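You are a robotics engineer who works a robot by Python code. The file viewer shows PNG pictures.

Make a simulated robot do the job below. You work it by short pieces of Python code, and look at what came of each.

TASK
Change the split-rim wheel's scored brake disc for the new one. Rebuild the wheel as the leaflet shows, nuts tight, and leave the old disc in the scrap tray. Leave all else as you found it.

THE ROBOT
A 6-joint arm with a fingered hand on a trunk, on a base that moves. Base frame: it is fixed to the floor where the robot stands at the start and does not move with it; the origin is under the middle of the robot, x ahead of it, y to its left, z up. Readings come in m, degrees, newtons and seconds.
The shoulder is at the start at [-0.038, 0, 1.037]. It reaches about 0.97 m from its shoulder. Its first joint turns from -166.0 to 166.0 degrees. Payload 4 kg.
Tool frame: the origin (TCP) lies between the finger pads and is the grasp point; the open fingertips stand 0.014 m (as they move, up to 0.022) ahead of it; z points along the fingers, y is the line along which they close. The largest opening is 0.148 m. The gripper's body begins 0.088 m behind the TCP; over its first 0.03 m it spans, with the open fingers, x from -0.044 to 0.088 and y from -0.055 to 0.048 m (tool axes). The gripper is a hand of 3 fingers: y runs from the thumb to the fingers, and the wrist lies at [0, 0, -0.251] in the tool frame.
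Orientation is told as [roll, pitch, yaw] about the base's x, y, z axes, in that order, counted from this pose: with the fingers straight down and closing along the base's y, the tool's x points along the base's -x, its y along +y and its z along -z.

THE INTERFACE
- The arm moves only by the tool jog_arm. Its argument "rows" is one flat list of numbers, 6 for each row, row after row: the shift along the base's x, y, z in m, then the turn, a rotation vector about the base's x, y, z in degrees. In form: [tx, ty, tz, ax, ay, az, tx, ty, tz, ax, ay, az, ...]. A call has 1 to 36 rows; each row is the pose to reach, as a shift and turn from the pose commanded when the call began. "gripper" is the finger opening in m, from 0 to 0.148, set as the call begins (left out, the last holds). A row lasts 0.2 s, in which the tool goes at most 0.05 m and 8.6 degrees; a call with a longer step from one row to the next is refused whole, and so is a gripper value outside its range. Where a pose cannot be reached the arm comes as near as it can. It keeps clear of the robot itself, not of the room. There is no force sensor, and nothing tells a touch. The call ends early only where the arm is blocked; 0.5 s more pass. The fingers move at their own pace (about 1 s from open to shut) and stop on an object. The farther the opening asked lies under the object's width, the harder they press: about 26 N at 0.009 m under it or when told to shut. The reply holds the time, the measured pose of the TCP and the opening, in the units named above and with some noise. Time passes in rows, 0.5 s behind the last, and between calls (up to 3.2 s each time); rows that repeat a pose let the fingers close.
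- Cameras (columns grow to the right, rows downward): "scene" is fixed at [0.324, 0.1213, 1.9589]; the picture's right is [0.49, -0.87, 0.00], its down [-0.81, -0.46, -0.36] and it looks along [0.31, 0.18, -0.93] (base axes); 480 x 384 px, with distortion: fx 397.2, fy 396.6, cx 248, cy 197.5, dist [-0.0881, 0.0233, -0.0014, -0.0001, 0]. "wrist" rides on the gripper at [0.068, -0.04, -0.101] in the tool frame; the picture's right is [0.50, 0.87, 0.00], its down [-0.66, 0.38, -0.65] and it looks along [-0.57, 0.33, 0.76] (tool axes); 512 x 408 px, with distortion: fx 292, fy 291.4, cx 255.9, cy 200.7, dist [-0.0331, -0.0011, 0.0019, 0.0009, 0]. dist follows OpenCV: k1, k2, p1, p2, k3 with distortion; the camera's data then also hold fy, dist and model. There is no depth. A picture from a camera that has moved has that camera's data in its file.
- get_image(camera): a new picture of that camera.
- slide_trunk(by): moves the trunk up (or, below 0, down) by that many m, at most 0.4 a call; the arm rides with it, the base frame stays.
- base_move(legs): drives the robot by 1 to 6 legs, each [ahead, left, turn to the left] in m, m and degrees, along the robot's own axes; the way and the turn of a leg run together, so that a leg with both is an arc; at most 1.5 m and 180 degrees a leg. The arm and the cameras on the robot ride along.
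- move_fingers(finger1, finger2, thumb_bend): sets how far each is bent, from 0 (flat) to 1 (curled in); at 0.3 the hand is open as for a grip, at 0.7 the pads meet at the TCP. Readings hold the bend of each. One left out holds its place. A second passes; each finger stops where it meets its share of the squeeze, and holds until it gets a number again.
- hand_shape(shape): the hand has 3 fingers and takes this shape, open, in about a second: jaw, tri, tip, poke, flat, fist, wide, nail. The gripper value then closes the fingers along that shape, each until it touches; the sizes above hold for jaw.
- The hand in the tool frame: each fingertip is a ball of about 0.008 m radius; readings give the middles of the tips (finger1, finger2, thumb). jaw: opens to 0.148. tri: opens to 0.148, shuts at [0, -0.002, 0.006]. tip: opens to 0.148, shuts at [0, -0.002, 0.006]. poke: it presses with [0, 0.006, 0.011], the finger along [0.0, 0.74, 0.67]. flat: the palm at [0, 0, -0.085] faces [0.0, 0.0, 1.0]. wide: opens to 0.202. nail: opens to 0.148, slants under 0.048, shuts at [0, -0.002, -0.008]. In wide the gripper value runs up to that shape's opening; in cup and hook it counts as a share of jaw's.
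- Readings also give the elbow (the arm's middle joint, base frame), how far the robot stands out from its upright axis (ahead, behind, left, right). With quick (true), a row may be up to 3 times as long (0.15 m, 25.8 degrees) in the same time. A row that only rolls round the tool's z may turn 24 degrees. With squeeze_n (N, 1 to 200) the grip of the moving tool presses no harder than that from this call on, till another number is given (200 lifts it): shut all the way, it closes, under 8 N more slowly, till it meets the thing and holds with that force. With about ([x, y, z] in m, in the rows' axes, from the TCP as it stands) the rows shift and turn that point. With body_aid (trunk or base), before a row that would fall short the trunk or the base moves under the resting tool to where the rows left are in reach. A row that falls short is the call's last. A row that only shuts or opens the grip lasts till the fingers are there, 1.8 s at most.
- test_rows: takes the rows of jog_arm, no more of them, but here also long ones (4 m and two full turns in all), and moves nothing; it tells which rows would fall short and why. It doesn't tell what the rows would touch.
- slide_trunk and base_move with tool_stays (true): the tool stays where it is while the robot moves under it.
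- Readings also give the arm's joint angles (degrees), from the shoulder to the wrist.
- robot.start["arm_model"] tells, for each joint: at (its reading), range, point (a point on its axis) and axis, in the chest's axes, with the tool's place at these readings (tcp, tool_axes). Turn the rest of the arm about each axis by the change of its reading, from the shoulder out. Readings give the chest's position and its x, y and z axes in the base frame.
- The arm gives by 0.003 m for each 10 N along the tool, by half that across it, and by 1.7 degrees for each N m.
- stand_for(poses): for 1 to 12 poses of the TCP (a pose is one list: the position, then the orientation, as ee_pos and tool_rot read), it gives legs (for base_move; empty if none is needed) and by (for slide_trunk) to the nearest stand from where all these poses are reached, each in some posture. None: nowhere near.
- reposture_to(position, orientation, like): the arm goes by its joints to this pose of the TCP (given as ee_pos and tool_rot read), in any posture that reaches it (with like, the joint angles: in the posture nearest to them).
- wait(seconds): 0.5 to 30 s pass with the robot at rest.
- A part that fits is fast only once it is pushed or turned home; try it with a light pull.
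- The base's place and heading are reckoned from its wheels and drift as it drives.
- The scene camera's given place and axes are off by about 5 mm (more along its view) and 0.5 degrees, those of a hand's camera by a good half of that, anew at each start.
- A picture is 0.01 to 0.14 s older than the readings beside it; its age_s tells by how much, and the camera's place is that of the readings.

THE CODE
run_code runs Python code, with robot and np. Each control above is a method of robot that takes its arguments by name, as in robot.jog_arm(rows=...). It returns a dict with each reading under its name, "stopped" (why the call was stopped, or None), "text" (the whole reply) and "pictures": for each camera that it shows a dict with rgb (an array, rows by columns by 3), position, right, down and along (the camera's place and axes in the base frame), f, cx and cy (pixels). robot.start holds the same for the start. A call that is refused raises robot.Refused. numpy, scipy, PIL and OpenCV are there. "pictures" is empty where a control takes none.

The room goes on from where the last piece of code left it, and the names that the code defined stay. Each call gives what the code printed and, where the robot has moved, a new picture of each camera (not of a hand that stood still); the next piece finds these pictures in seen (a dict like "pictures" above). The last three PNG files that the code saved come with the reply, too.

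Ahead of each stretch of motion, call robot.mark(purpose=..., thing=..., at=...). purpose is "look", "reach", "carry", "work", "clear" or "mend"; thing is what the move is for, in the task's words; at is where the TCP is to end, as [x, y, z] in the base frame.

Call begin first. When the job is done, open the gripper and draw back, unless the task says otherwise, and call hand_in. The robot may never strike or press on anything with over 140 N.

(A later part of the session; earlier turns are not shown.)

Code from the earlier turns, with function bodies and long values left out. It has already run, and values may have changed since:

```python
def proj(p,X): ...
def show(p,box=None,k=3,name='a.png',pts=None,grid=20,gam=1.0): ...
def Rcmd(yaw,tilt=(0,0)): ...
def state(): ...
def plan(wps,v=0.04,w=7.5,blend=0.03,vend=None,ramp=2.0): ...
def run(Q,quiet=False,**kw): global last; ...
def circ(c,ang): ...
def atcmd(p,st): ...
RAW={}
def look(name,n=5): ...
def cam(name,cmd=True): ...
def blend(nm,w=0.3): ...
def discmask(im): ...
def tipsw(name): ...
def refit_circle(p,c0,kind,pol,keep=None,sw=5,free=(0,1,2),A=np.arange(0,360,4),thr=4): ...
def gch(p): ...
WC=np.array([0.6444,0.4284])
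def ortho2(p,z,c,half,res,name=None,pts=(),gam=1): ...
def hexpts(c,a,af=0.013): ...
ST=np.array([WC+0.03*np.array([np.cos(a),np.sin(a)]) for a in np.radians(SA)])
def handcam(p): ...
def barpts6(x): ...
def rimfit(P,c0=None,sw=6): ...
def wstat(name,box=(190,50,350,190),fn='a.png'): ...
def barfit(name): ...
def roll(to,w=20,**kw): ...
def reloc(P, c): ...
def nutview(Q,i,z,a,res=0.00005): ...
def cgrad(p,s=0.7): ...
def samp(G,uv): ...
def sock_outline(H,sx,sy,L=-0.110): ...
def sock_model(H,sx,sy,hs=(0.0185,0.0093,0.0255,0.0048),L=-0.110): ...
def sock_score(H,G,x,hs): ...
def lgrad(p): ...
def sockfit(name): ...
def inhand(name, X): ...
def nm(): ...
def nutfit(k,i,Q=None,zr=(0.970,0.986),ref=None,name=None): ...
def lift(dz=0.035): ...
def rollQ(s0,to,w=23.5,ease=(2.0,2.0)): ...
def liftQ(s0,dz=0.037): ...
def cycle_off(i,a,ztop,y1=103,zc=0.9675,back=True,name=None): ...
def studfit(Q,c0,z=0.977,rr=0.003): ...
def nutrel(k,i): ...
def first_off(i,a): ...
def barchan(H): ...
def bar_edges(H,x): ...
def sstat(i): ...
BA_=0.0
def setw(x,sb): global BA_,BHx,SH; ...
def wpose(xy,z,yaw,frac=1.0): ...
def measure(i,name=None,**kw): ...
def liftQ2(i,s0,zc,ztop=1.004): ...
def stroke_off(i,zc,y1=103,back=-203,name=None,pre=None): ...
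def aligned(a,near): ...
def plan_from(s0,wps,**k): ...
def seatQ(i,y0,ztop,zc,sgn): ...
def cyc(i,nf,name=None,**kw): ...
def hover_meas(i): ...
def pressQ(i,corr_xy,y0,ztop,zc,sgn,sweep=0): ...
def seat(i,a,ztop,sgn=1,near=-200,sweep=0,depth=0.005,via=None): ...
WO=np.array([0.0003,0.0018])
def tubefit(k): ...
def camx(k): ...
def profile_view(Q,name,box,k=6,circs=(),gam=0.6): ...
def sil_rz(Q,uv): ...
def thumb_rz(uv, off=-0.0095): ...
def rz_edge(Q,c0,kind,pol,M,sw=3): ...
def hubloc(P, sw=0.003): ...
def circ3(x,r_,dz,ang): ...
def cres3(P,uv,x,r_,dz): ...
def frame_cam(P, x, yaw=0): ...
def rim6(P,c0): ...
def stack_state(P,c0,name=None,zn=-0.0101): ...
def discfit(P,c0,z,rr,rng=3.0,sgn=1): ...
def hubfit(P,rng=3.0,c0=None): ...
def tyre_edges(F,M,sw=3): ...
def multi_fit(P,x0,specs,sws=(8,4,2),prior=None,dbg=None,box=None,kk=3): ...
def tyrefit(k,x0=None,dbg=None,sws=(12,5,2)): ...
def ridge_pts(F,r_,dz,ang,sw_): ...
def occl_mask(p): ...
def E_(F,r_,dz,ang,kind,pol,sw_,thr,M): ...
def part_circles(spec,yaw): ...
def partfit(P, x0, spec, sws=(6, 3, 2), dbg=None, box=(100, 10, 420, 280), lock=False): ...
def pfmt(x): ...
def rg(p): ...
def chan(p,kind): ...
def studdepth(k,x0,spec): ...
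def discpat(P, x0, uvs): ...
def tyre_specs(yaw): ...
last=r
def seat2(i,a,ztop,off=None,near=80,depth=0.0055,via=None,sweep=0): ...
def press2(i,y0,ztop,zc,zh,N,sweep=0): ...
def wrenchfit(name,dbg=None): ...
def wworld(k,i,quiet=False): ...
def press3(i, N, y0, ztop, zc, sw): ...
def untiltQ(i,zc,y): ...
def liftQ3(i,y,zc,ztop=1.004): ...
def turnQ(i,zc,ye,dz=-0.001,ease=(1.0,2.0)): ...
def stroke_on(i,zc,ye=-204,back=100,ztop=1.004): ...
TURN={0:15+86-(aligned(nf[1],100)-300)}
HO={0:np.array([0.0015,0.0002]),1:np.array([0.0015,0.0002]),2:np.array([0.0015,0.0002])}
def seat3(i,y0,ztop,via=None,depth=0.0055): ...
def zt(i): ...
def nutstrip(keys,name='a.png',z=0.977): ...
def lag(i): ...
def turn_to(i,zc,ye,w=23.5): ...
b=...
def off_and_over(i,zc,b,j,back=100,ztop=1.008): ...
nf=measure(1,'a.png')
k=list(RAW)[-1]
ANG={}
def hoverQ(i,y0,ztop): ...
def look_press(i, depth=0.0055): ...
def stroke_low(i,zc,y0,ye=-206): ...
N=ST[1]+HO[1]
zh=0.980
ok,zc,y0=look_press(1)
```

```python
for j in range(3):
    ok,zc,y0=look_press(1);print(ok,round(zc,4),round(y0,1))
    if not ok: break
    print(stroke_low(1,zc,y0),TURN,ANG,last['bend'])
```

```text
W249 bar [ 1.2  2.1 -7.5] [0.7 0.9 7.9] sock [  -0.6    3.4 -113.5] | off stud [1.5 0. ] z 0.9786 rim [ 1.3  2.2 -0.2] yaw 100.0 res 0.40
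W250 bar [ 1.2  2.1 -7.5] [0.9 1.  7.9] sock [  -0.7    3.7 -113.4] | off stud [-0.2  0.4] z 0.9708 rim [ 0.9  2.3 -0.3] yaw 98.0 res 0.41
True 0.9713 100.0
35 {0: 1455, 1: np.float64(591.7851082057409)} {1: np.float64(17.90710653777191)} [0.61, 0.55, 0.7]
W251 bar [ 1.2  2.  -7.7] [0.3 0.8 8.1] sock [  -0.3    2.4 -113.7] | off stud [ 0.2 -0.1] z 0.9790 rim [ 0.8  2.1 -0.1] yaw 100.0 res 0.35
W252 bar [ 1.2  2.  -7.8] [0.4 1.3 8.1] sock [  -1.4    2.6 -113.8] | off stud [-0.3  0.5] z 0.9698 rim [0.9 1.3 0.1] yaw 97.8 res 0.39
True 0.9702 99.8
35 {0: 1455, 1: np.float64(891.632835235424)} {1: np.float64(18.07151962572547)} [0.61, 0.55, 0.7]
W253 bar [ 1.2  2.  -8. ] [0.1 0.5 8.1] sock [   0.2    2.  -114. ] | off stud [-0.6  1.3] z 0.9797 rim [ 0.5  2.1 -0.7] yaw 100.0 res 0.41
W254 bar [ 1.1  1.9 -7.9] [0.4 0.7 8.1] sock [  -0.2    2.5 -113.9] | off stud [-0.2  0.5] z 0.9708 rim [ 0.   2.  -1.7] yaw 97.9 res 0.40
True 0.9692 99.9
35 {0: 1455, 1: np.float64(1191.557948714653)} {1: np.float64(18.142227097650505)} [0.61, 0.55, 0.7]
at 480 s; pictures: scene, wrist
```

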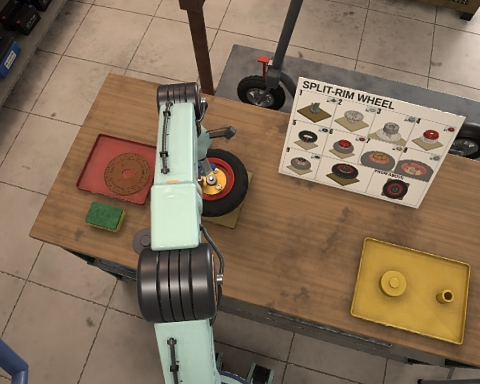

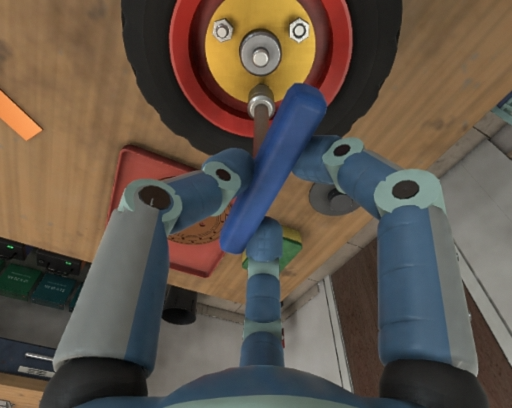

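```python
ok,zc,y0=look_press(1);print(ok,round(zc,4),round(y0,1));b0=BA_
def turned(i,y0,b0,b): return TURN[i]+y0-state()[3]-7-(b-b0)
if ok:
    y=y0-(1410-TURN[1])-9
    b,ye=turn_to(1,zc,y);print('turned',turned(1,y0,b0,b),last['fingertips'])
    for j in range(2):
        if b-b0>8: break
        y-=23;b,ye=turn_to(1,zc,y,w=12);print('turned',turned(1,y0,b0,b),last['fingertips'])
```

```text
W255 bar [ 1.2  1.9 -8.1] [0.1 0.4 8.2] sock [   0.3    2.  -114.1] | off stud [-0.4  0.1] z 0.9796 rim [ 0.7  2.  -0.6] yaw 100.0 res 0.40
W256 bar [ 2.3  5.4 -7.1] [-1.8  0.9  0. ] sock [   0.5    2.  -113. ] | off stud [-0.5  1.7] z 0.9732 rim [ 0.8  1.3 -4.1] yaw 97.9 res 0.19
False 0.9682 99.9
at 481 s; pictures: scene, wrist
```

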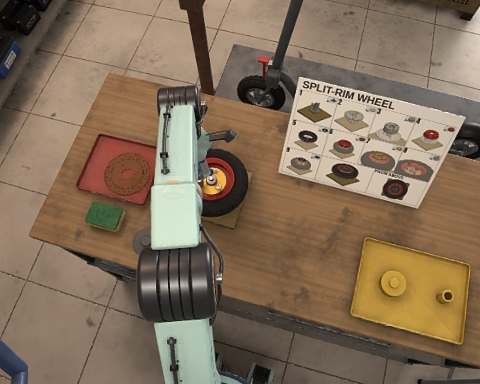

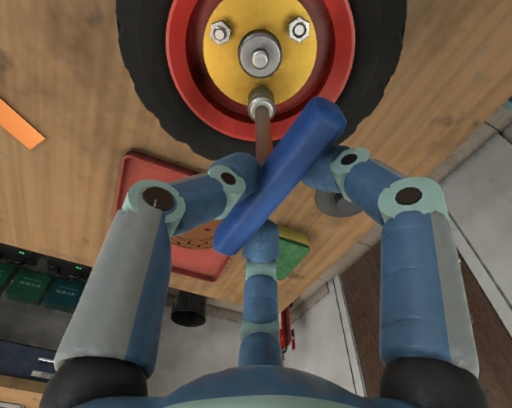

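```python
print(last['bend'],last['fingertips'])
robot.mark(purpose="mend",thing="nuts",at=[*(ST[1]+WO),1.093])
x,sb,m,n=wrenchfit(list(RAW)[-1]);setw(x,sb)
N=ST[1]+HO[1]+[0,-0.0005]
run([wpose(N,0.976,99,0.5),wpose(N,0.9795,103,1.0)],quiet=True)
k=nm();look(k,5);x,sb,sw=wworld(k,1);print(last['bend'],last['fingertips'])
show(cam(k),(230,60,310,140),12,'a.png',gam=0.8)
```

```text
[0.6, 0.55, 0.7] [[0.0204, 0.0175, 0.0066], [-0.0299, 0.0193, 0.0077], [-0.0006, -0.0086, 0.0068]]
W257 bar [ 2.4  5.1 -6.7] [-2.4  1.1 -0.8] sock [   0.3    0.7 -112.6] | off stud [0.5 0. ] z 0.9795 rim [0.6 1.1 0.4] yaw 103.0 res 0.25
[0.6, 0.54, 0.7] [[0.0184, 0.0186, 0.0069], [-0.0302, 0.0193, 0.0077], [0.0, -0.0075, 0.0057]]
at 482 s; pictures: scene, wrist, a.png
```

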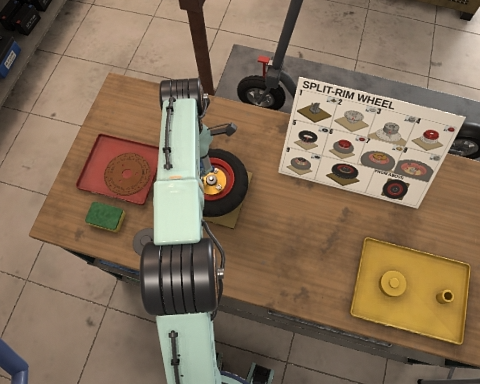

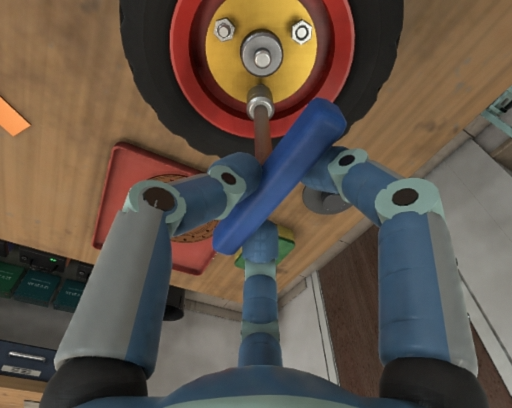

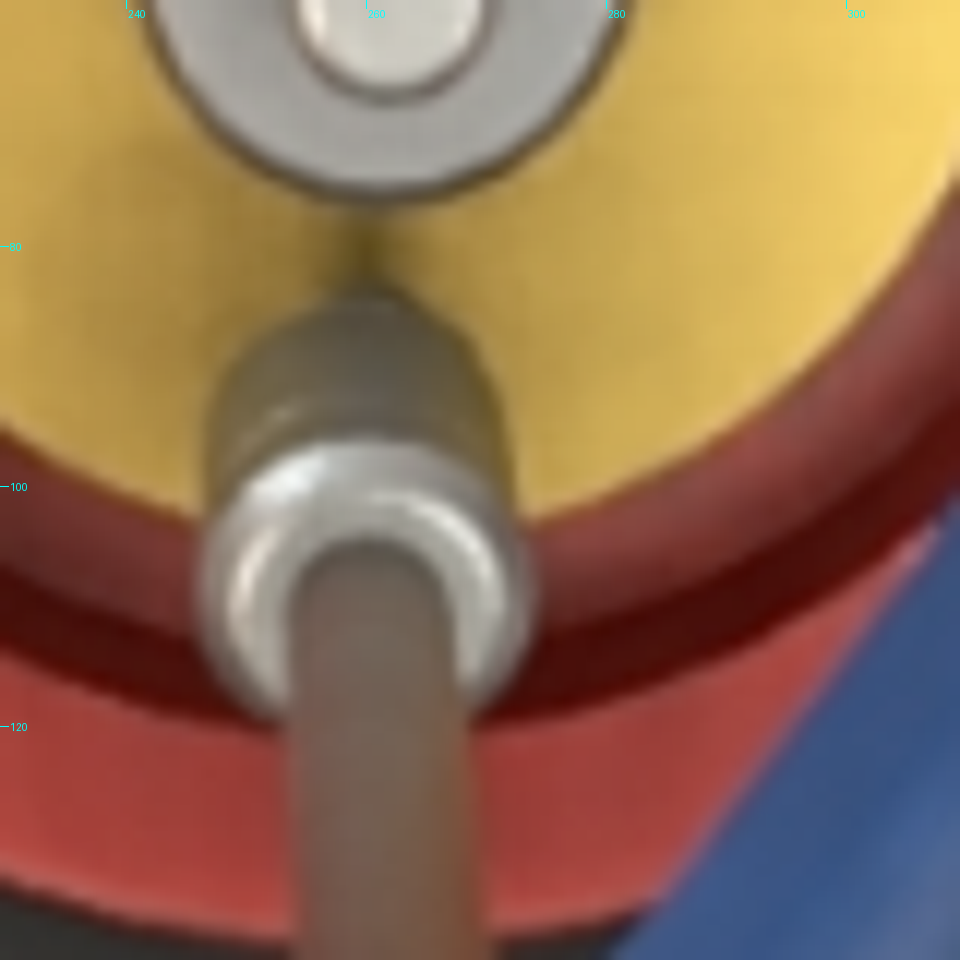

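```python
BIAS=np.array([-0.0002,0.0004])
robot.mark(purpose="work",thing="nuts",at=[*(ST[1]+WO),1.081])
ok,N2,sw2=press3(1,N,104,zt(1),0.9682,sw);print(ok)
if ok:
    x,sb,m,n=wrenchfit(list(RAW)[-1]);setw(x,sb);b0=BA_;zc=0.9682;y0=18.1+30-b0+60
    y=y0-(1410-TURN[1])-12
    b,ye=turn_to(1,zc,y);print('turned',turned(1,y0,b0,b),last['fingertips'])
```

```text
W258 bar [ 2.5  5.1 -6.7] [-2.1  0.6 -0.8] sock [   1.3    1.2 -112.6] | off stud [-0.5  0.2] z 0.9680 rim [0.3 2.2 0.6] yaw 102.0 res 0.30
True
W259 yaw -121.5 hand err 0.1 bar [ 1.3  3.7 -5.6] [-1.1  2.   4.3] bend [0.6, 0.55, 0.7] zerr -0.6 res 0.21 t 486.1
turned 1409.9138282432802 [[0.0194, 0.0172, 0.0064], [-0.0293, 0.0197, 0.0074], [0.0005, -0.0088, 0.0063]]
at 486 s; pictures: scene, wrist
```

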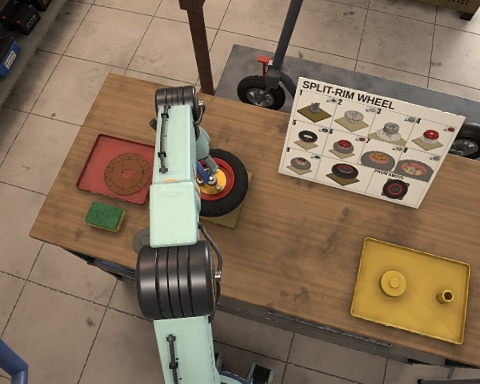

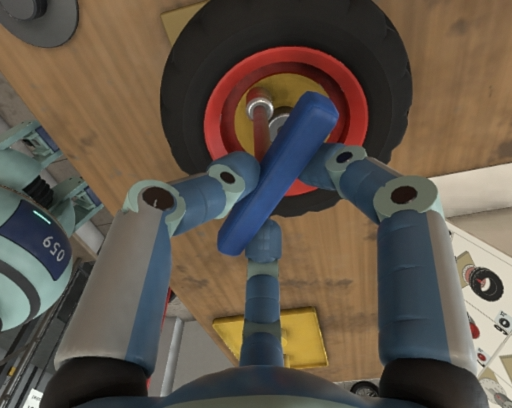

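```python
for j in range(3):
    y-=24;bp=b;b,ye=turn_to(1,zc,y,w=14);print('turned',turned(1,y0,b0,b),last['fingertips'],last['tool_rot'])
    if b-bp>7 or b-b0>14: break
```

```text
W260 yaw -145.5 hand err 0.0 bar [ 1.7  4.4 -7.5] [-1.7  0.1  6.1] bend [0.6, 0.55, 0.7] zerr -0.6 res 0.49 t 487.0
turned 1432.1294055642063 [[0.0206, 0.0158, 0.0067], [-0.0287, 0.0209, 0.0082], [0.0006, -0.0083, 0.0071]] [-0.1, -0.1, -145.5]
W261 yaw -169.5 hand err 0.0 bar [ 1.   3.7 -6.7] [-1.2 -0.1  7.2] bend [0.61, 0.55, 0.7] zerr -0.6 res 0.42 t 488.0
turned 1454.9908521418322 [[0.0196, 0.0147, 0.0065], [-0.028, 0.0204, 0.0077], [-0.0002, -0.0085, 0.0074]] [-0.2, -0.4, -169.5]
W262 yaw -193.5 hand err 0.0 bar [ 1.   4.1 -7.4] [-1.3  0.   8. ] bend [0.6, 0.55, 0.7] zerr -0.7 res 0.38 t 489.1
turned 1478.219749932397 [[0.0209, 0.015, 0.0063], [-0.0277, 0.0222, 0.0078], [-0.0004, -0.0081, 0.0068]] [-0.1, -0.1, 166.5]
at 489 s; pictures: scene, wrist
```

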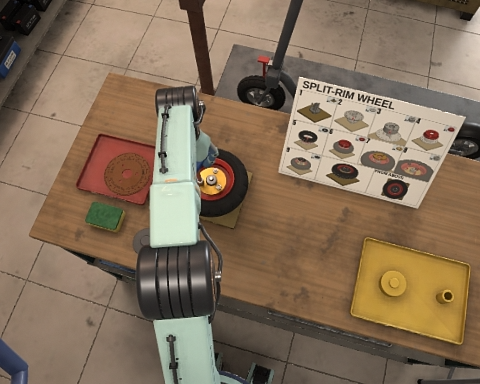

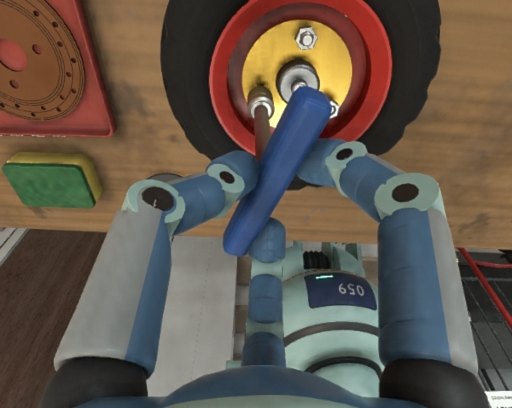

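```python
print(last["joints allow a turn about the tool's z of"],last['joint angles'])
y=-218;b,ye=turn_to(1,zc,y,w=12);print('turned',turned(1,y0,b0,b),last['fingertips'],last['tool_rot'])
k=list(RAW)[-1];wworld(k,1)
# mean hand yaw from several pictures
def yawerr(k):
    p=RAW[k];a=np.array(p['right']);c=np.array(atcmd(p,p['st'])['right']);return np.degrees(np.arctan2(c[0]*a[1]-c[1]*a[0],c[:2]@a[:2]))
for q in ['W20','W21','W22','W111','W115','W119','W131','W132','W135','W238','W239','W240','W241','W242','W243','W244','W245','W259','W260','W261','W262',k]: print(q,round(RAW[q]['st'][3],1),round(yawerr(q),2),end=' | ')
```

```text
[30.0, -310.0] [-21.8, 30.2, 0.0, 73.9, -2.5, 69.5, 138.9]
W263 yaw -218.0 hand err 0.1 bar [ 0.5  4.6 -7.3] [-1.5 -0.4 11.7] bend [0.62, 0.55, 0.7] zerr -0.6 res 0.37 t 490.2
turned 1498.98670773144 [[0.0146, 0.0179, 0.0065], [-0.0277, 0.0244, 0.0068], [0.0006, -0.0072, 0.0056]] [-0.2, 0.0, 142.1]
W263 bar [ 0.5  4.6 -7.3] [-1.5 -0.4 11.7] sock [   1.5    1.9 -113.2] | off stud [-0.8 -0.3] z 0.9676 rim [-1.2  1.6  0. ] yaw -218.0 res 0.37
W20 -186.0 -0.24 | W21 -150.0 -0.11 | W22 100.0 -0.06 | W111 -118.0 -0.0 | W115 -188.8 -0.0 | W119 -169.0 0.07 | W131 -182.7 -0.4 | W132 -152.7 -0.15 | W135 -188.8 -0.2 | W238 44.5 -0.18 | W239 -0.5 0.08 | W240 -45.5 0.18 | W241 -90.5 0.05 | W242 -110.5 -0.04 | W243 -130.5 0.01 | W244 -150.5 0.17 | W245 -170.5 -0.14 | W259 -121.5 0.24 | W260 -145.5 0.08 | W261 -169.5 -0.0 | W262 -193.5 0.07 | W263 -218.0 0.17 |
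at 490 s; pictures: scene, wrist
```

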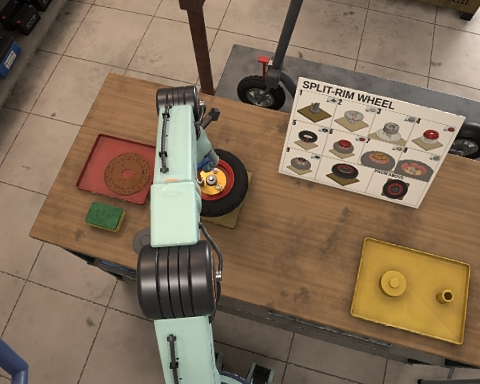

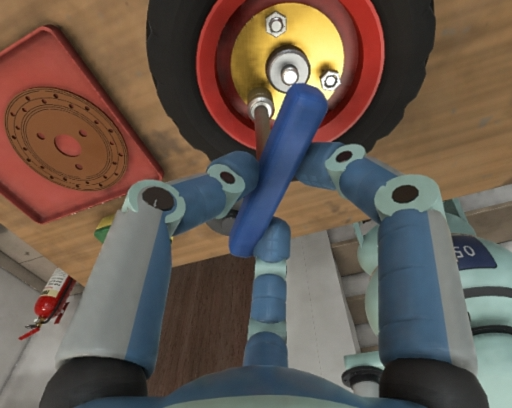

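```python
TURN[1]=1499
robot.mark(purpose="reach",thing="nuts",at=[*(ST[0]+WO),1.12])
off_and_over(1,zc,7,0,back=78)
nf=measure(0,'a.png');k=list(RAW)[-1];print(last['bend'],last['fingertips'],aligned(nf[1],80))
for i in (1,2): print(nutfit(k,i),nutrel(k,i))
nutstrip([(k,0),(k,1),(k,2)],'b.png')
```

```text
W264 nut 0 [0.9717, 58.7, 36.7] [0.34 0.09] rel stud -5.2 bar [ 1.1  3.  -8.1] [-2.9 -1.8  6.3] SH [   4.7   -2.1 -113.9] rim [ 1.7  1.9 -0.2] t 494.9
[0.59, 0.56, 0.7] [[0.0252, 0.0138, 0.0059], [-0.027, 0.0199, 0.0079], [-0.0004, -0.0099, 0.0062]] 82.35419252782182
(np.float64(0.9695), np.float64(57.7), np.float64(0.1), array([ 3.72, -2.13])) (np.float64(-12.5), np.float64(-0.87))
(np.float64(0.9757), np.float64(14.3), np.float64(42.6), array([-0.01, -0.12])) (np.float64(-0.1), np.float64(-0.19))
W264 0 [0.2 0. ] [-0.11  0.32]
W264 1 [ 1.5 -0.7] [-0.31  0.39]
W264 2 [ 0.2 -0.5] [-0.26  0.19]
at 495 s; pictures: scene, wrist, a.png, t.png, b.png
```

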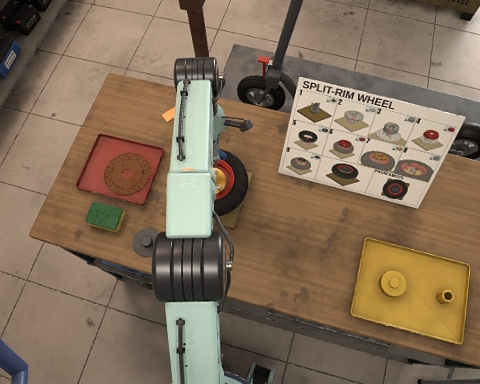

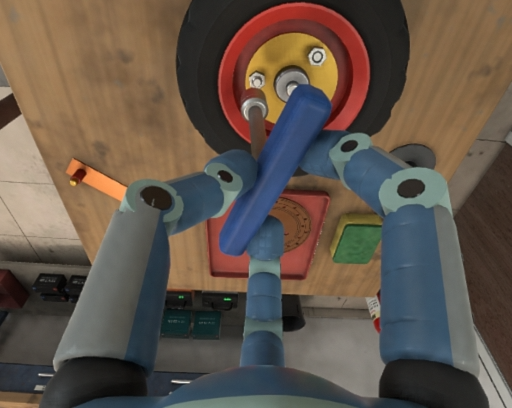

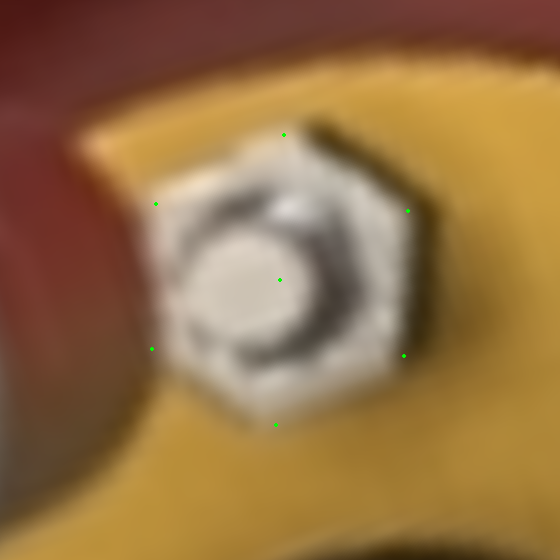

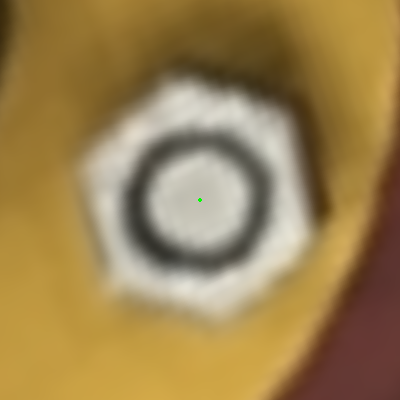

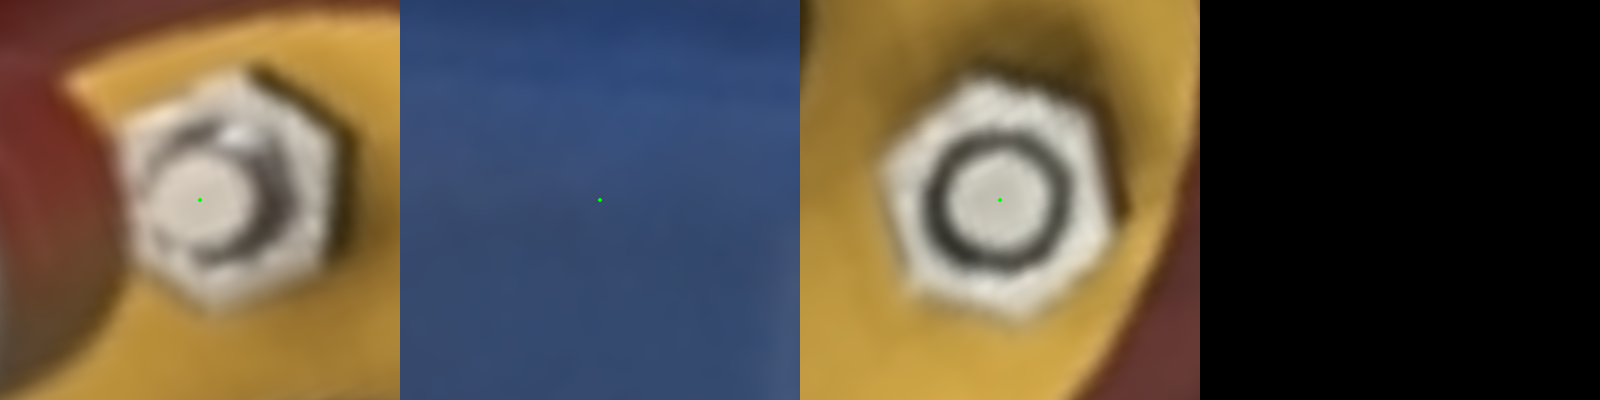

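```python
ANG[0]=57.0;y0=aligned(ANG[0],80)
robot.mark(purpose="work",thing="nuts",at=[*(ST[0]+WO),1.081])
HO[0]=np.array([0.0013,0.0016]);N=ST[0]+HO[0];zh=0.9792
run(plan([wpose(N,zh+0.006,y0),wpose(N,zh,y0)],v=0.018,w=8,blend=0.003,ramp=2),quiet=True)
ok,zc,y0=look_press(0,depth=0.005);print(ok,zc,y0);b0=BA_
if ok:
    y=y0-(1490-TURN[0])-10
    b,ye=turn_to(0,zc,y,w=14);print('turned',turned(0,y0,b0,b),last['fingertips'])
    for j in range(3):
        y-=12;bp=b;b,ye=turn_to(0,zc,y,w=8);print('turned',turned(0,y0,b0,b),last['fingertips'],round(yawerr(list(RAW)[-1]),2))
        if b-bp>6 or b-b0>12: break
```

```text
W265 bar [ 1.   2.8 -7.7] [-2.9 -1.8  6.4] sock [   4.7   -2.3 -113.5] | off stud [0.6 0.4] z 0.9810 rim [ 0.9  1.1 -1.4] yaw 80.7 res 0.29
W266 bar [ 1.   2.9 -7.8] [-2.7 -1.8  6.4] sock [   4.6   -2.  -113.6] | off stud [0.  0.6] z 0.9690 rim [ 0.3  0.9 -0.9] yaw 78.6 res 0.30
True 0.9677479166666667 80.6339594972167
W267 yaw 35.6 hand err 0.3 bar [ 0.5  4.8 -8.7] [-2.5 -0.5 10.5] bend [0.6, 0.56, 0.7] zerr -1.3 res 0.39 t 498.5
turned 1488.8848797882908 [[0.0216, 0.0144, 0.007], [-0.0238, 0.0226, 0.0076], [-0.0004, -0.0099, 0.0062]]
W268 yaw 23.6 hand err 0.6 bar [ 0.   3.8 -7.8] [-2.5 -0.5 12. ] bend [0.55, 0.56, 0.7] zerr -0.7 res 0.32 t 499.6
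turned 1499.3869081788914 [[0.0351, 0.011, 0.0081], [-0.0238, 0.0226, 0.0076], [-0.0004, -0.0099, 0.0062]] 0.59
W269 yaw 11.6 hand err 0.6 bar [ 0.3  3.9 -8.3] [-2.4 -0.7 13.2] bend [0.55, 0.56, 0.7] zerr -0.6 res 0.38 t 500.5
turned 1510.2289770680736 [[0.034, 0.0107, 0.0068], [-0.025, 0.025, 0.0075], [-0.0004, -0.0099, 0.0062]] 0.64
W270 yaw -0.4 hand err 0.7 bar [ 0.2  3.9 -8.2] [-2.2 -0.4 13.8] bend [0.55, 0.56, 0.7] zerr -0.6 res 0.32 t 501.2
turned 1521.6307426173305 [[0.034, 0.0107, 0.0068], [-0.025, 0.025, 0.0075], [-0.0004, -0.0099, 0.0062]] 0.54
at 501 s; pictures: scene, wrist
```

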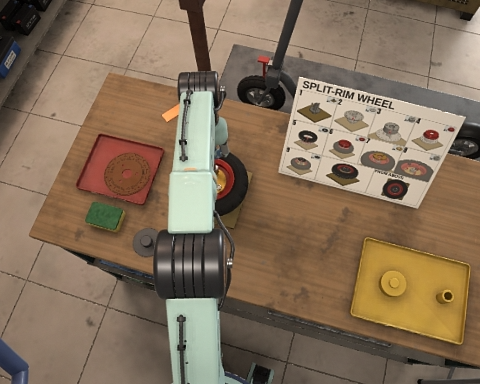

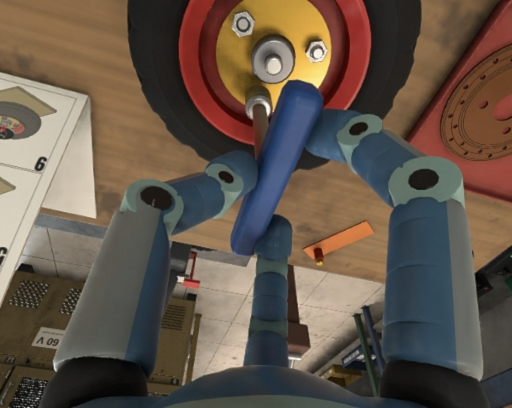

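```python
import matplotlib; matplotlib.use('Agg'); import matplotlib.pyplot as plt
k=nm();look(k,30);print('now',yawerr(k))
for i in (1,2): print(nutfit(k,i),nutrel(k,i))
D=[]
for q in RAW:
    p=RAW[q]
    if 'r' not in p: continue
    t=p['r']['time_s'];st=p['st']
    if (33<t<211 or t>387) and np.linalg.norm(st[:2]-WC)<0.06:
        ye=(p['r']['tool_rot'][2]-st[3]+180)%360-180;D.append((q,t,st[3],yawerr(q),ye,st[2]))
fig,ax=plt.subplots(figsize=(15,7))
for q,t,y_,e1,e2,z in D:
    ax.plot(y_,e1,'o',color='b' if t<300 else 'r',mfc='none' if z>1.09 else None);ax.annotate(q[1:],(y_,e1),fontsize=8)
ax.grid();plt.savefig('a.png')
```

```text
Traceback (most recent call last):
  File "code189", line 1, in <module>
    import matplotlib; matplotlib.use('Agg'); import matplotlib.pyplot as plt
    ^^^^^^^^^^^^^^^^^
ModuleNotFoundError: No module named 'matplotlib'
at 501 s; pictures: none, as the robot has not moved
```

```python
k=nm();look(k,30);print('now',yawerr(k))
for i in (1,2): print(nutfit(k,i),nutrel(k,i))
D=[]
for q in RAW:
    p=RAW[q]
    if 'r' not in p: continue
    t=p['r']['time_s'];st=p['st']
    if (33<t<211 or t>387) and np.linalg.norm(st[:2]-WC)<0.06:
        ye=(p['r']['tool_rot'][2]-st[3]+180)%360-180;D.append((q,t,st[3],yawerr(q),ye,st[2],np.abs(st[4:]).max()))
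for d in D: print('%s t%.0f yaw %.0f  %.2f %.1f z%.3f tilt%.0f'%d)
```

```text
now 0.5412734218504218
(np.float64(0.9734), np.float64(7.7), np.float64(37.3), array([ 0.51, -0.23])) (np.float64(-4.2), np.float64(-0.19))
(np.float64(0.9777), np.float64(12.4), np.float64(36.8), array([-0.06, -0.26])) (np.float64(1.0), np.float64(0.03))
W17 t33 yaw -190  0.31 0.3 z1.150 tilt0
W18 t35 yaw -205  -0.11 -0.1 z1.091 tilt4
W19 t36 yaw -205  -0.03 0.0 z1.080 tilt4
W20 t37 yaw -186  -0.24 -0.3 z1.080 tilt5
W21 t39 yaw -150  -0.11 0.0 z1.077 tilt0
W22 t42 yaw 100  -0.06 -0.2 z1.077 tilt0
W23 t44 yaw 100  -0.06 -0.1 z1.117 tilt0
W24 t47 yaw -207  -0.02 -0.1 z1.117 tilt0
W101 t49 yaw -193  -0.29 -0.2 z1.077 tilt0
W102 t53 yaw 101  -0.15 -0.3 z1.077 tilt0
W103 t54 yaw 101  -0.22 -0.1 z1.112 tilt0
W104 t57 yaw -205  0.07 0.1 z1.112 tilt0
W105 t67 yaw -205  0.03 0.1 z1.115 tilt0
W106 t76 yaw -205  -0.14 -0.1 z1.115 tilt0
W107 t85 yaw -205  0.04 0.0 z1.115 tilt0
W108 t85 yaw -205  0.04 0.0 z1.115 tilt0
W109 t94 yaw -203  0.25 0.2 z1.115 tilt0
W110 t97 yaw -157  -0.24 -0.3 z1.078 tilt0
W111 t99 yaw -118  -0.00 -0.1 z1.077 tilt0
W112 t100 yaw -118  0.12 0.1 z1.077 tilt0
W113 t102 yaw -125  -0.03 -0.0 z1.082 tilt0
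W114 t110 yaw -203  0.05 -0.1 z1.118 tilt0
W115 t112 yaw -189  -0.00 -0.0 z1.084 tilt0
W116 t119 yaw -203  0.02 0.0 z1.120 tilt0
W117 t121 yaw -186  0.12 0.2 z1.085 tilt0
W118 t122 yaw -200  -0.18 -0.2 z1.094 tilt4
W119 t124 yaw -169  0.07 0.0 z1.086 tilt0
W120 t132 yaw -203  0.20 0.1 z1.119 tilt0
W121 t133 yaw -199  0.24 0.3 z1.095 tilt3
W122 t135 yaw -183  0.11 -0.0 z1.085 tilt0
W123 t142 yaw -203  0.17 0.1 z1.120 tilt0
W124 t143 yaw -202  -0.13 -0.1 z1.095 tilt3
W125 t145 yaw -186  -0.05 0.0 z1.088 tilt0
W126 t152 yaw -203  -0.12 -0.1 z1.125 tilt0
W127 t153 yaw -202  -0.02 -0.0 z1.096 tilt3
W128 t155 yaw -186  -0.18 -0.2 z1.088 tilt0
W129 t162 yaw -203  0.26 0.2 z1.125 tilt0
W130 t164 yaw -199  -0.05 -0.2 z1.095 tilt3
W131 t165 yaw -183  -0.40 -0.4 z1.083 tilt0
W132 t166 yaw -153  -0.15 -0.1 z1.083 tilt0
W133 t174 yaw -203  -0.13 -0.2 z1.126 tilt0
W134 t174 yaw -205  0.28 0.3 z1.094 tilt3
W135 t176 yaw -189  -0.20 -0.2 z1.084 tilt0
W136 t184 yaw -203  0.13 0.1 z1.125 tilt0
W137 t185 yaw -204  -0.15 -0.1 z1.095 tilt3
W138 t186 yaw -188  -0.03 0.0 z1.086 tilt0
W139 t194 yaw -203  0.13 0.1 z1.125 tilt0
W140 t195 yaw -204  -0.11 -0.1 z1.095 tilt3
W141 t196 yaw -188  0.03 0.1 z1.087 tilt0
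W142 t204 yaw -203  0.03 0.0 z1.125 tilt0
W143 t205 yaw -201  0.06 -0.1 z1.095 tilt3
W144 t207 yaw -185  -0.09 -0.0 z1.088 tilt0
W145 t211 yaw 105  0.04 0.3 z1.125 tilt0
W220 t388 yaw 96  -0.09 -0.1 z1.117 tilt0
W221 t389 yaw 103  0.06 0.2 z1.091 tilt4
W222 t390 yaw 87  -0.24 -0.2 z1.084 tilt0
W223 t392 yaw 99  -0.08 -0.1 z1.115 tilt0
W224 t393 yaw 86  -0.09 -0.0 z1.091 tilt5
W225 t394 yaw 84  0.18 0.3 z1.083 tilt5
W226 t401 yaw 100  0.16 0.3 z1.115 tilt0
W227 t402 yaw 103  -0.02 -0.1 z1.091 tilt4
W228 t403 yaw 101  0.17 0.1 z1.083 tilt4
W229 t411 yaw 100  -0.15 -0.1 z1.116 tilt0
W230 t412 yaw 101  0.11 0.2 z1.091 tilt4
W231 t413 yaw 99  0.23 0.2 z1.082 tilt4
W232 t420 yaw 100  0.12 0.0 z1.119 tilt0
W233 t421 yaw 98  -0.11 -0.2 z1.092 tilt3
W234 t422 yaw 96  0.03 0.1 z1.082 tilt3
W235 t430 yaw 100  0.24 0.2 z1.120 tilt0
W236 t431 yaw 99  0.23 0.2 z1.092 tilt3
W237 t432 yaw 97  0.10 0.2 z1.081 tilt3
W238 t434 yaw 44  -0.18 -0.2 z1.081 tilt0
W239 t435 yaw -1  0.08 0.1 z1.081 tilt0
W240 t436 yaw -46  0.18 0.0 z1.081 tilt0
W241 t437 yaw -91  0.05 0.1 z1.081 tilt0
W242 t438 yaw -111  -0.04 0.1 z1.081 tilt0
W243 t439 yaw -131  0.01 0.0 z1.081 tilt0
W244 t440 yaw -151  0.17 0.1 z1.081 tilt0
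W245 t441 yaw -171  -0.14 -0.3 z1.081 tilt0
W246 t445 yaw 100  -0.23 -0.1 z1.121 tilt0
W247 t446 yaw 92  0.17 0.1 z1.093 tilt2
W248 t447 yaw 90  0.09 0.0 z1.085 tilt2
W249 t454 yaw 100  -0.02 0.0 z1.092 tilt2
W250 t456 yaw 98  -0.28 -0.2 z1.084 tilt2
W251 t463 yaw 100  -0.06 0.0 z1.093 tilt1
W252 t464 yaw 98  0.16 0.2 z1.084 tilt1
W253 t471 yaw 100  -0.05 -0.1 z1.093 tilt1
W254 t472 yaw 98  0.19 0.1 z1.083 tilt1
W255 t480 yaw 100  -0.14 -0.1 z1.093 tilt1
W256 t481 yaw 98  0.15 0.1 z1.082 tilt1
W257 t482 yaw 103  -0.26 -0.3 z1.092 tilt2
W258 t483 yaw 102  -0.19 -0.1 z1.081 tilt2
W259 t486 yaw -122  0.24 0.1 z1.081 tilt0
W260 t487 yaw -146  0.08 0.0 z1.081 tilt0
W261 t488 yaw -170  -0.00 0.0 z1.081 tilt0
W262 t489 yaw -194  0.07 0.0 z1.081 tilt0
W263 t490 yaw -218  0.17 0.1 z1.081 tilt0
W264 t495 yaw 78  0.12 0.1 z1.121 tilt0
W265 t496 yaw 81  -0.11 -0.3 z1.093 tilt3
W266 t497 yaw 79  0.10 0.2 z1.082 tilt3
W267 t498 yaw 36  0.31 0.3 z1.082 tilt0
W268 t500 yaw 24  0.59 0.6 z1.082 tilt0
W269 t500 yaw 12  0.64 0.6 z1.082 tilt0
W270 t501 yaw -0  0.54 0.7 z1.082 tilt0
W271 t501 yaw -0  0.54 0.7 z1.082 tilt0
at 501 s; pictures: none, as the robot has not moved
```

```python
robot.mark(purpose="reach",thing="nuts",at=[*(ST[2]+WO),1.12])
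off_and_over(0,zc,8,2,back=96)
nf=measure(2,'a.png');k=list(RAW)[-1];print(last['bend'],last['fingertips'],aligned(nf[1],80))
for i in (0,1): print(nutfit(k,i),nutrel(k,i))
nutstrip([(k,0),(k,1),(k,2)],'b.png')
```

```text
W272 nut 2 [0.9753, 8.8, 28.4] [0.23 0.09] rel stud -0.7 bar [ 0.6  4.  -7.6] [-3.6 -0.6  6.7] SH [   2.2   -2.5 -113.4] rim [ 0.6  2.2 -0.1] t 504.2
[0.55, 0.56, 0.7] [[0.0335, 0.0147, 0.0079], [-0.0258, 0.0214, 0.0079], [0.0001, -0.0082, 0.0058]] 92.14582757344327
(np.float64(0.9727), np.float64(48.8), np.float64(35.0), array([0.37, 0.04])) (np.float64(-4.3), np.float64(-0.17))
(np.float64(0.9722), np.float64(5.9), np.float64(33.9), array([0.21, 0.07])) (np.float64(-7.2), np.float64(-0.47))
W272 0 [0.2 0. ] [-0.05  0.41]
W272 1 [-0.8  1. ] [-0.25  0.48]
W272 2 [ 0.4 -0.2] [-0.21  0.27]
at 504 s; pictures: scene, wrist, a.png, t.png, b.png
```

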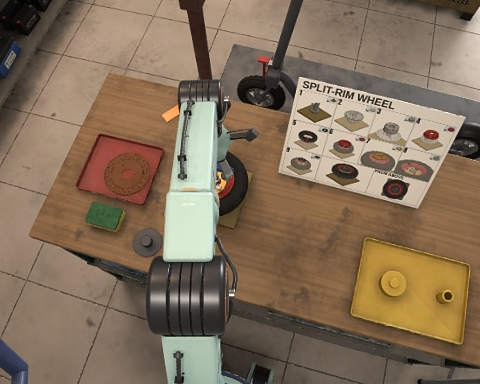

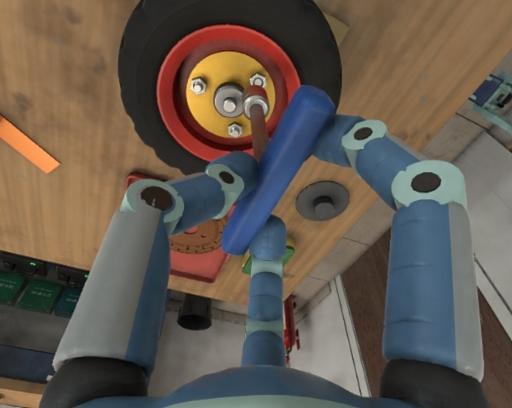

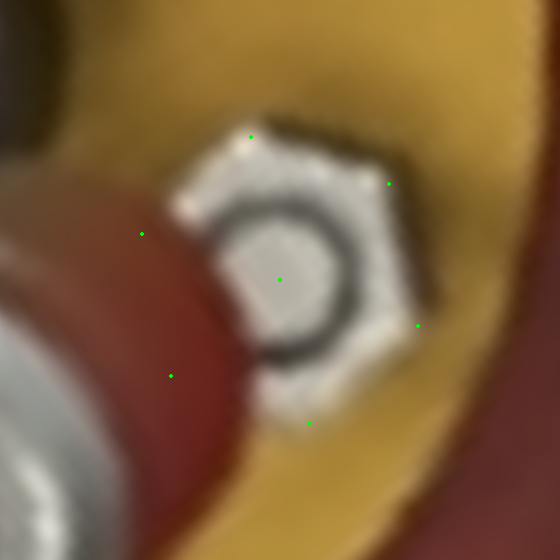

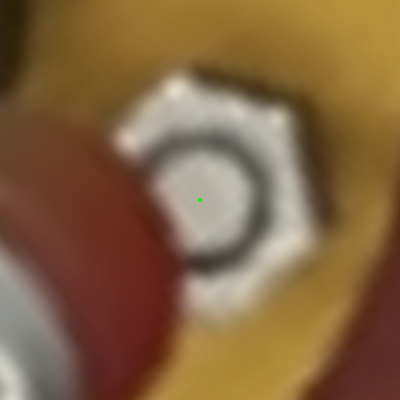

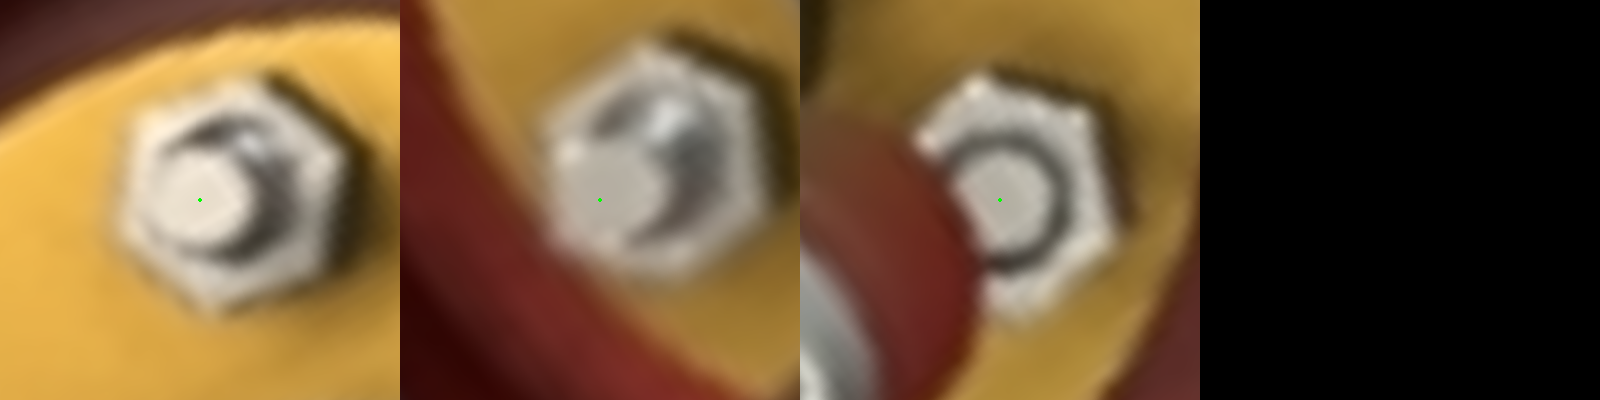

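```python
TURN[0]=1522;TURN[1]=1503;TURN[2]=0;ANG[2]=12.3
y0=aligned(ANG[2],80)
robot.mark(purpose="work",thing="nuts",at=[*(ST[2]+WO),1.085])
HO[2]=np.array([0.0004,0.002]);N=ST[2]+HO[2];zh=0.980
run(plan([wpose(N,zh+0.006,y0),wpose(N,zh,y0)],v=0.018,w=8,blend=0.003,ramp=2),quiet=True)
for j in range(4):
    ok,zc,y0=look_press(2);print(ok,round(zc,4),round(y0,1))
    if not ok: break
    print(stroke_low(2,zc,y0),TURN,ANG,last['bend'])
```

```text
W273 bar [ 0.6  4.  -7.5] [-3.6 -0.7  6.7] sock [   2.2   -2.5 -113.3] | off stud [-0.4 -0.7] z 0.9811 rim [ 0.8  2.8 -1. ] yaw 95.6 res 0.30
W274 bar [ 0.6  4.  -7.6] [-3.3 -0.4  6.6] sock [   1.8   -2.  -113.4] | off stud [-0.4  0.4] z 0.9730 rim [ 0.4  2.3 -0.7] yaw 93.6 res 0.35
True 0.9723 95.6
35 {0: 1522, 1: 1503, 2: np.float64(295.58575677376405)} {1: np.float64(18.142227097650505), 0: 57.0, 2: np.float64(16.647046271712384)} [0.54, 0.56, 0.7]
W275 bar [ 0.8  4.  -7.6] [-3.2 -0.2  6.2] sock [   1.4   -1.8 -113.4] | off stud [ 0.3 -0.4] z 0.9800 rim [ 0.1  2.6 -0.8] yaw 100.0 res 0.31
W276 bar [ 0.7  4.1 -7.8] [-3.6  0.5  6.1] sock [   0.1   -2.6 -113.6] | off stud [-0.4  0.4] z 0.9713 rim [ 1.2  1.4 -0.2] yaw 98.5 res 0.34
True 0.9713 100.5
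35 {0: 1522, 1: 1503, 2: np.float64(596.0659489197503)} {1: np.float64(18.142227097650505), 0: 57.0, 2: np.float64(16.067748753258)} [0.54, 0.57, 0.7]
W277 bar [ 0.9  4.1 -7.8] [-3.1 -0.3  5.9] sock [   1.6   -1.6 -113.7] | off stud [-0.6  2. ] z 0.9805 rim [-0.4  2.3 -1.3] yaw 100.0 res 0.29
W278 bar [ 0.8  4.  -7.7] [-3.2  0.   5.9] sock [   1.1   -2.  -113.6] | off stud [-0.6  0.5] z 0.9717 rim [ 0.5  1.8 -1.4] yaw 98.2 res 0.29
True 0.9702 100.2
35 {0: 1522, 1: 1503, 2: np.float64(896.2463074921911)} {1: np.float64(18.142227097650505), 0: 57.0, 2: np.float64(15.883699585082923)} [0.54, 0.57, 0.7]
W279 bar [ 0.8  4.  -7.8] [-3.  -0.   5.8] sock [   1.2   -1.6 -113.6] | off stud [-0.2  0.2] z 0.9801 rim [ 0.3  2.  -1. ] yaw 100.0 res 0.29
W280 bar [ 0.8  4.  -7.8] [-2.9  0.1  5.8] sock [   0.9   -1.3 -113.7] | off stud [-0.5  0.5] z 0.9704 rim [ 0.3  1.6 -1.3] yaw 98.1 res 0.38
True 0.9692 100.1
35 {0: 1522, 1: 1503, 2: np.float64(1196.3411682656179)} {1: np.float64(18.142227097650505), 0: 57.0, 2: np.float64(15.784549066533685)} [0.54, 0.57, 0.7]
at 539 s; pictures: scene, wrist
```

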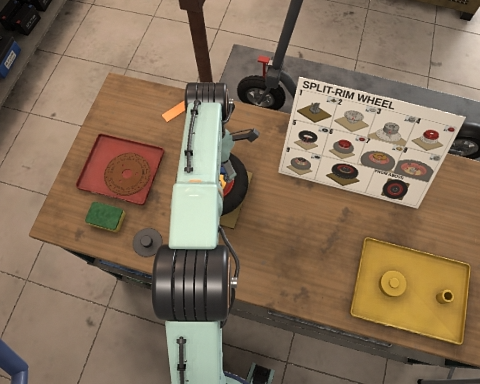

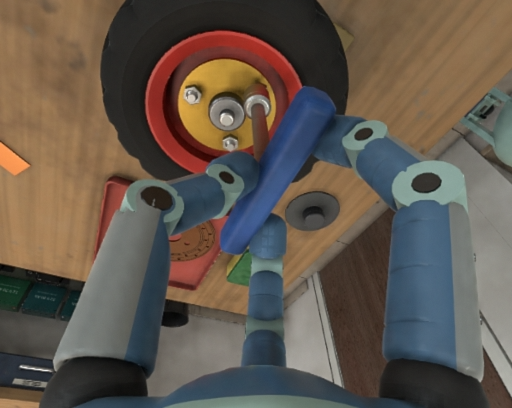

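```python
ok,zc,y0=look_press(2,depth=0.006);print(ok,round(zc,4),round(y0,1));b0=BA_
if ok:
    for y,w_ in ((-150,23.5),(-190,14),(-224,12)):
        b,ye=turn_to(2,zc,y,w=w_);print('turned',turned(2,y0,b0,b),last['fingertips'],round(yawerr(list(RAW)[-1]),2),last['joint angles'][-1])
        if b-b0>12: break
```

```text
W281 bar [ 0.9  4.  -7.9] [-3.  -0.1  5.7] sock [   1.3   -1.5 -113.7] | off stud [1.6 1.4] z 0.9807 rim [-1.1  1.3 -1.5] yaw 100.0 res 0.31
W282 bar [ 0.8  3.9 -7.6] [-3.3 -0.   5.8] sock [   1.1   -2.2 -113.4] | off stud [-0.6 -0.2] z 0.9683 rim [ 0.   1.7 -0.4] yaw 98.1 res 0.30
True 0.9676 100.1
W283 yaw -150.0 hand err 0.2 bar [ 0.7  4.  -8.2] [-1.1 -0.1  7.6] bend [0.55, 0.57, 0.7] zerr 0.4 res 0.39 t 543.4
turned 1437.576118005929 [[0.0328, 0.0146, 0.0084], [-0.0237, 0.0209, 0.0083], [0.0001, -0.0082, 0.0058]] 0.24 90.1
W284 yaw -190.0 hand err 0.1 bar [ 0.3  3.9 -7.8] [-1.4  0.2 10.3] bend [0.55, 0.57, 0.7] zerr 0.3 res 0.29 t 544.5
turned 1474.913591159519 [[0.0345, 0.0122, 0.0073], [-0.0232, 0.0221, 0.007], [-0.0004, -0.0095, 0.0045]] 0.09 130.0
W285 yaw -224.0 hand err 0.5 bar [-0.3  3.8 -7.1] [-1.1  0.4 13.8] bend [0.55, 0.57, 0.7] zerr -0.5 res 0.31 t 545.6
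turned 1505.3800674688323 [[0.034, 0.0107, 0.0062], [-0.0227, 0.024, 0.0065], [-0.0004, -0.0095, 0.0045]] 0.42 163.6
at 546 s; pictures: scene, wrist
```

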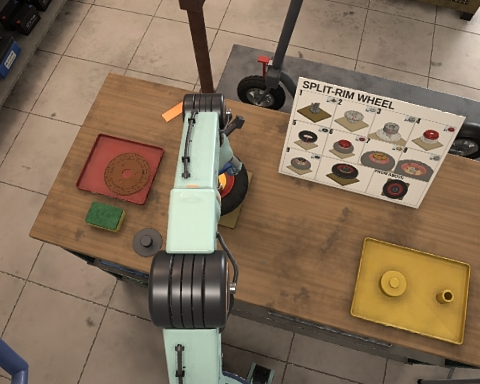

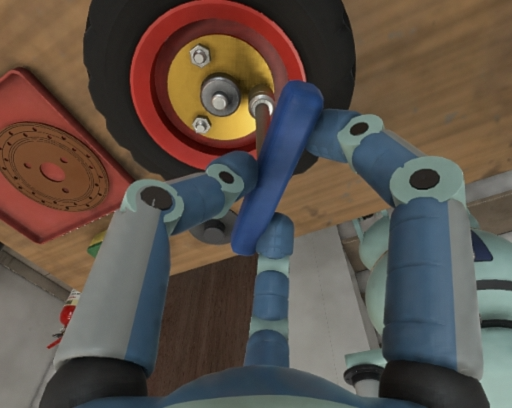

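```python
TURN[2]=1505
robot.mark(purpose="carry",thing="wrench",at=[0.676,-0.262,0.998])
s=state();N=ST[2]+WO;y=s[3]+8
Q=np.r_[[wpose(N,zc,y,0)],liftQ3(2,y,zc,1.004)[:4]]
yw=-166.8-6.0;TB=np.array([0.6760,-0.2622])
Q=np.r_[Q,plan_from(Q[-1],[wpose(N+[0,-0.01],1.022,y+10,0),wpose(TB+[0,0.05],1.02,yw,1),wpose(TB,0.985,yw,1),wpose(TB,0.938,yw,1)],v=0.042,blend=0.025,ramp=2.5)]
print(len(Q));run(Q)
k=nm();P=look(k,6);x,sb,m,n=wrenchfit(k);st=state();sw=Rcmd(st[3],st[4:]).apply(sb)+st[:3]
c,m=tubefit(k);print('socket',np.round(sw,4),'tube',np.round(c,4),m,'bar',np.round(x[:3]*1000,1),np.round(np.degrees(x[3:]),1))
show(P,(200,40,340,170),8,'a.png',gam=0.8,pts=np.vstack([proj(P,circ(c,np.arange(0,360,15))),proj(P,circ([*sw,0.010],np.arange(0,360,30)))]))
```

```text
25
t=550.9 pos=[0.6775, -0.2584, 1.0502] rot=[3.2, 0.0, -173.1] w=0.0253 bend=[0.54, 0.57, 0.7] j=[48.6, 45.4, 0.0, 54.5, 2.8, 73.5, 46.9] stop=None  err(mm)= [ 1.3 -0.6 -1.1]
socket [ 0.6766 -0.2639  0.9376] tube [ 0.6748 -0.2617  0.9228  0.0112] 0.11336136591879105 bar [ 0.3  4.  -8. ] [-2.4 -0.1  6.8]
at 551 s; pictures: scene, wrist, a.png
```

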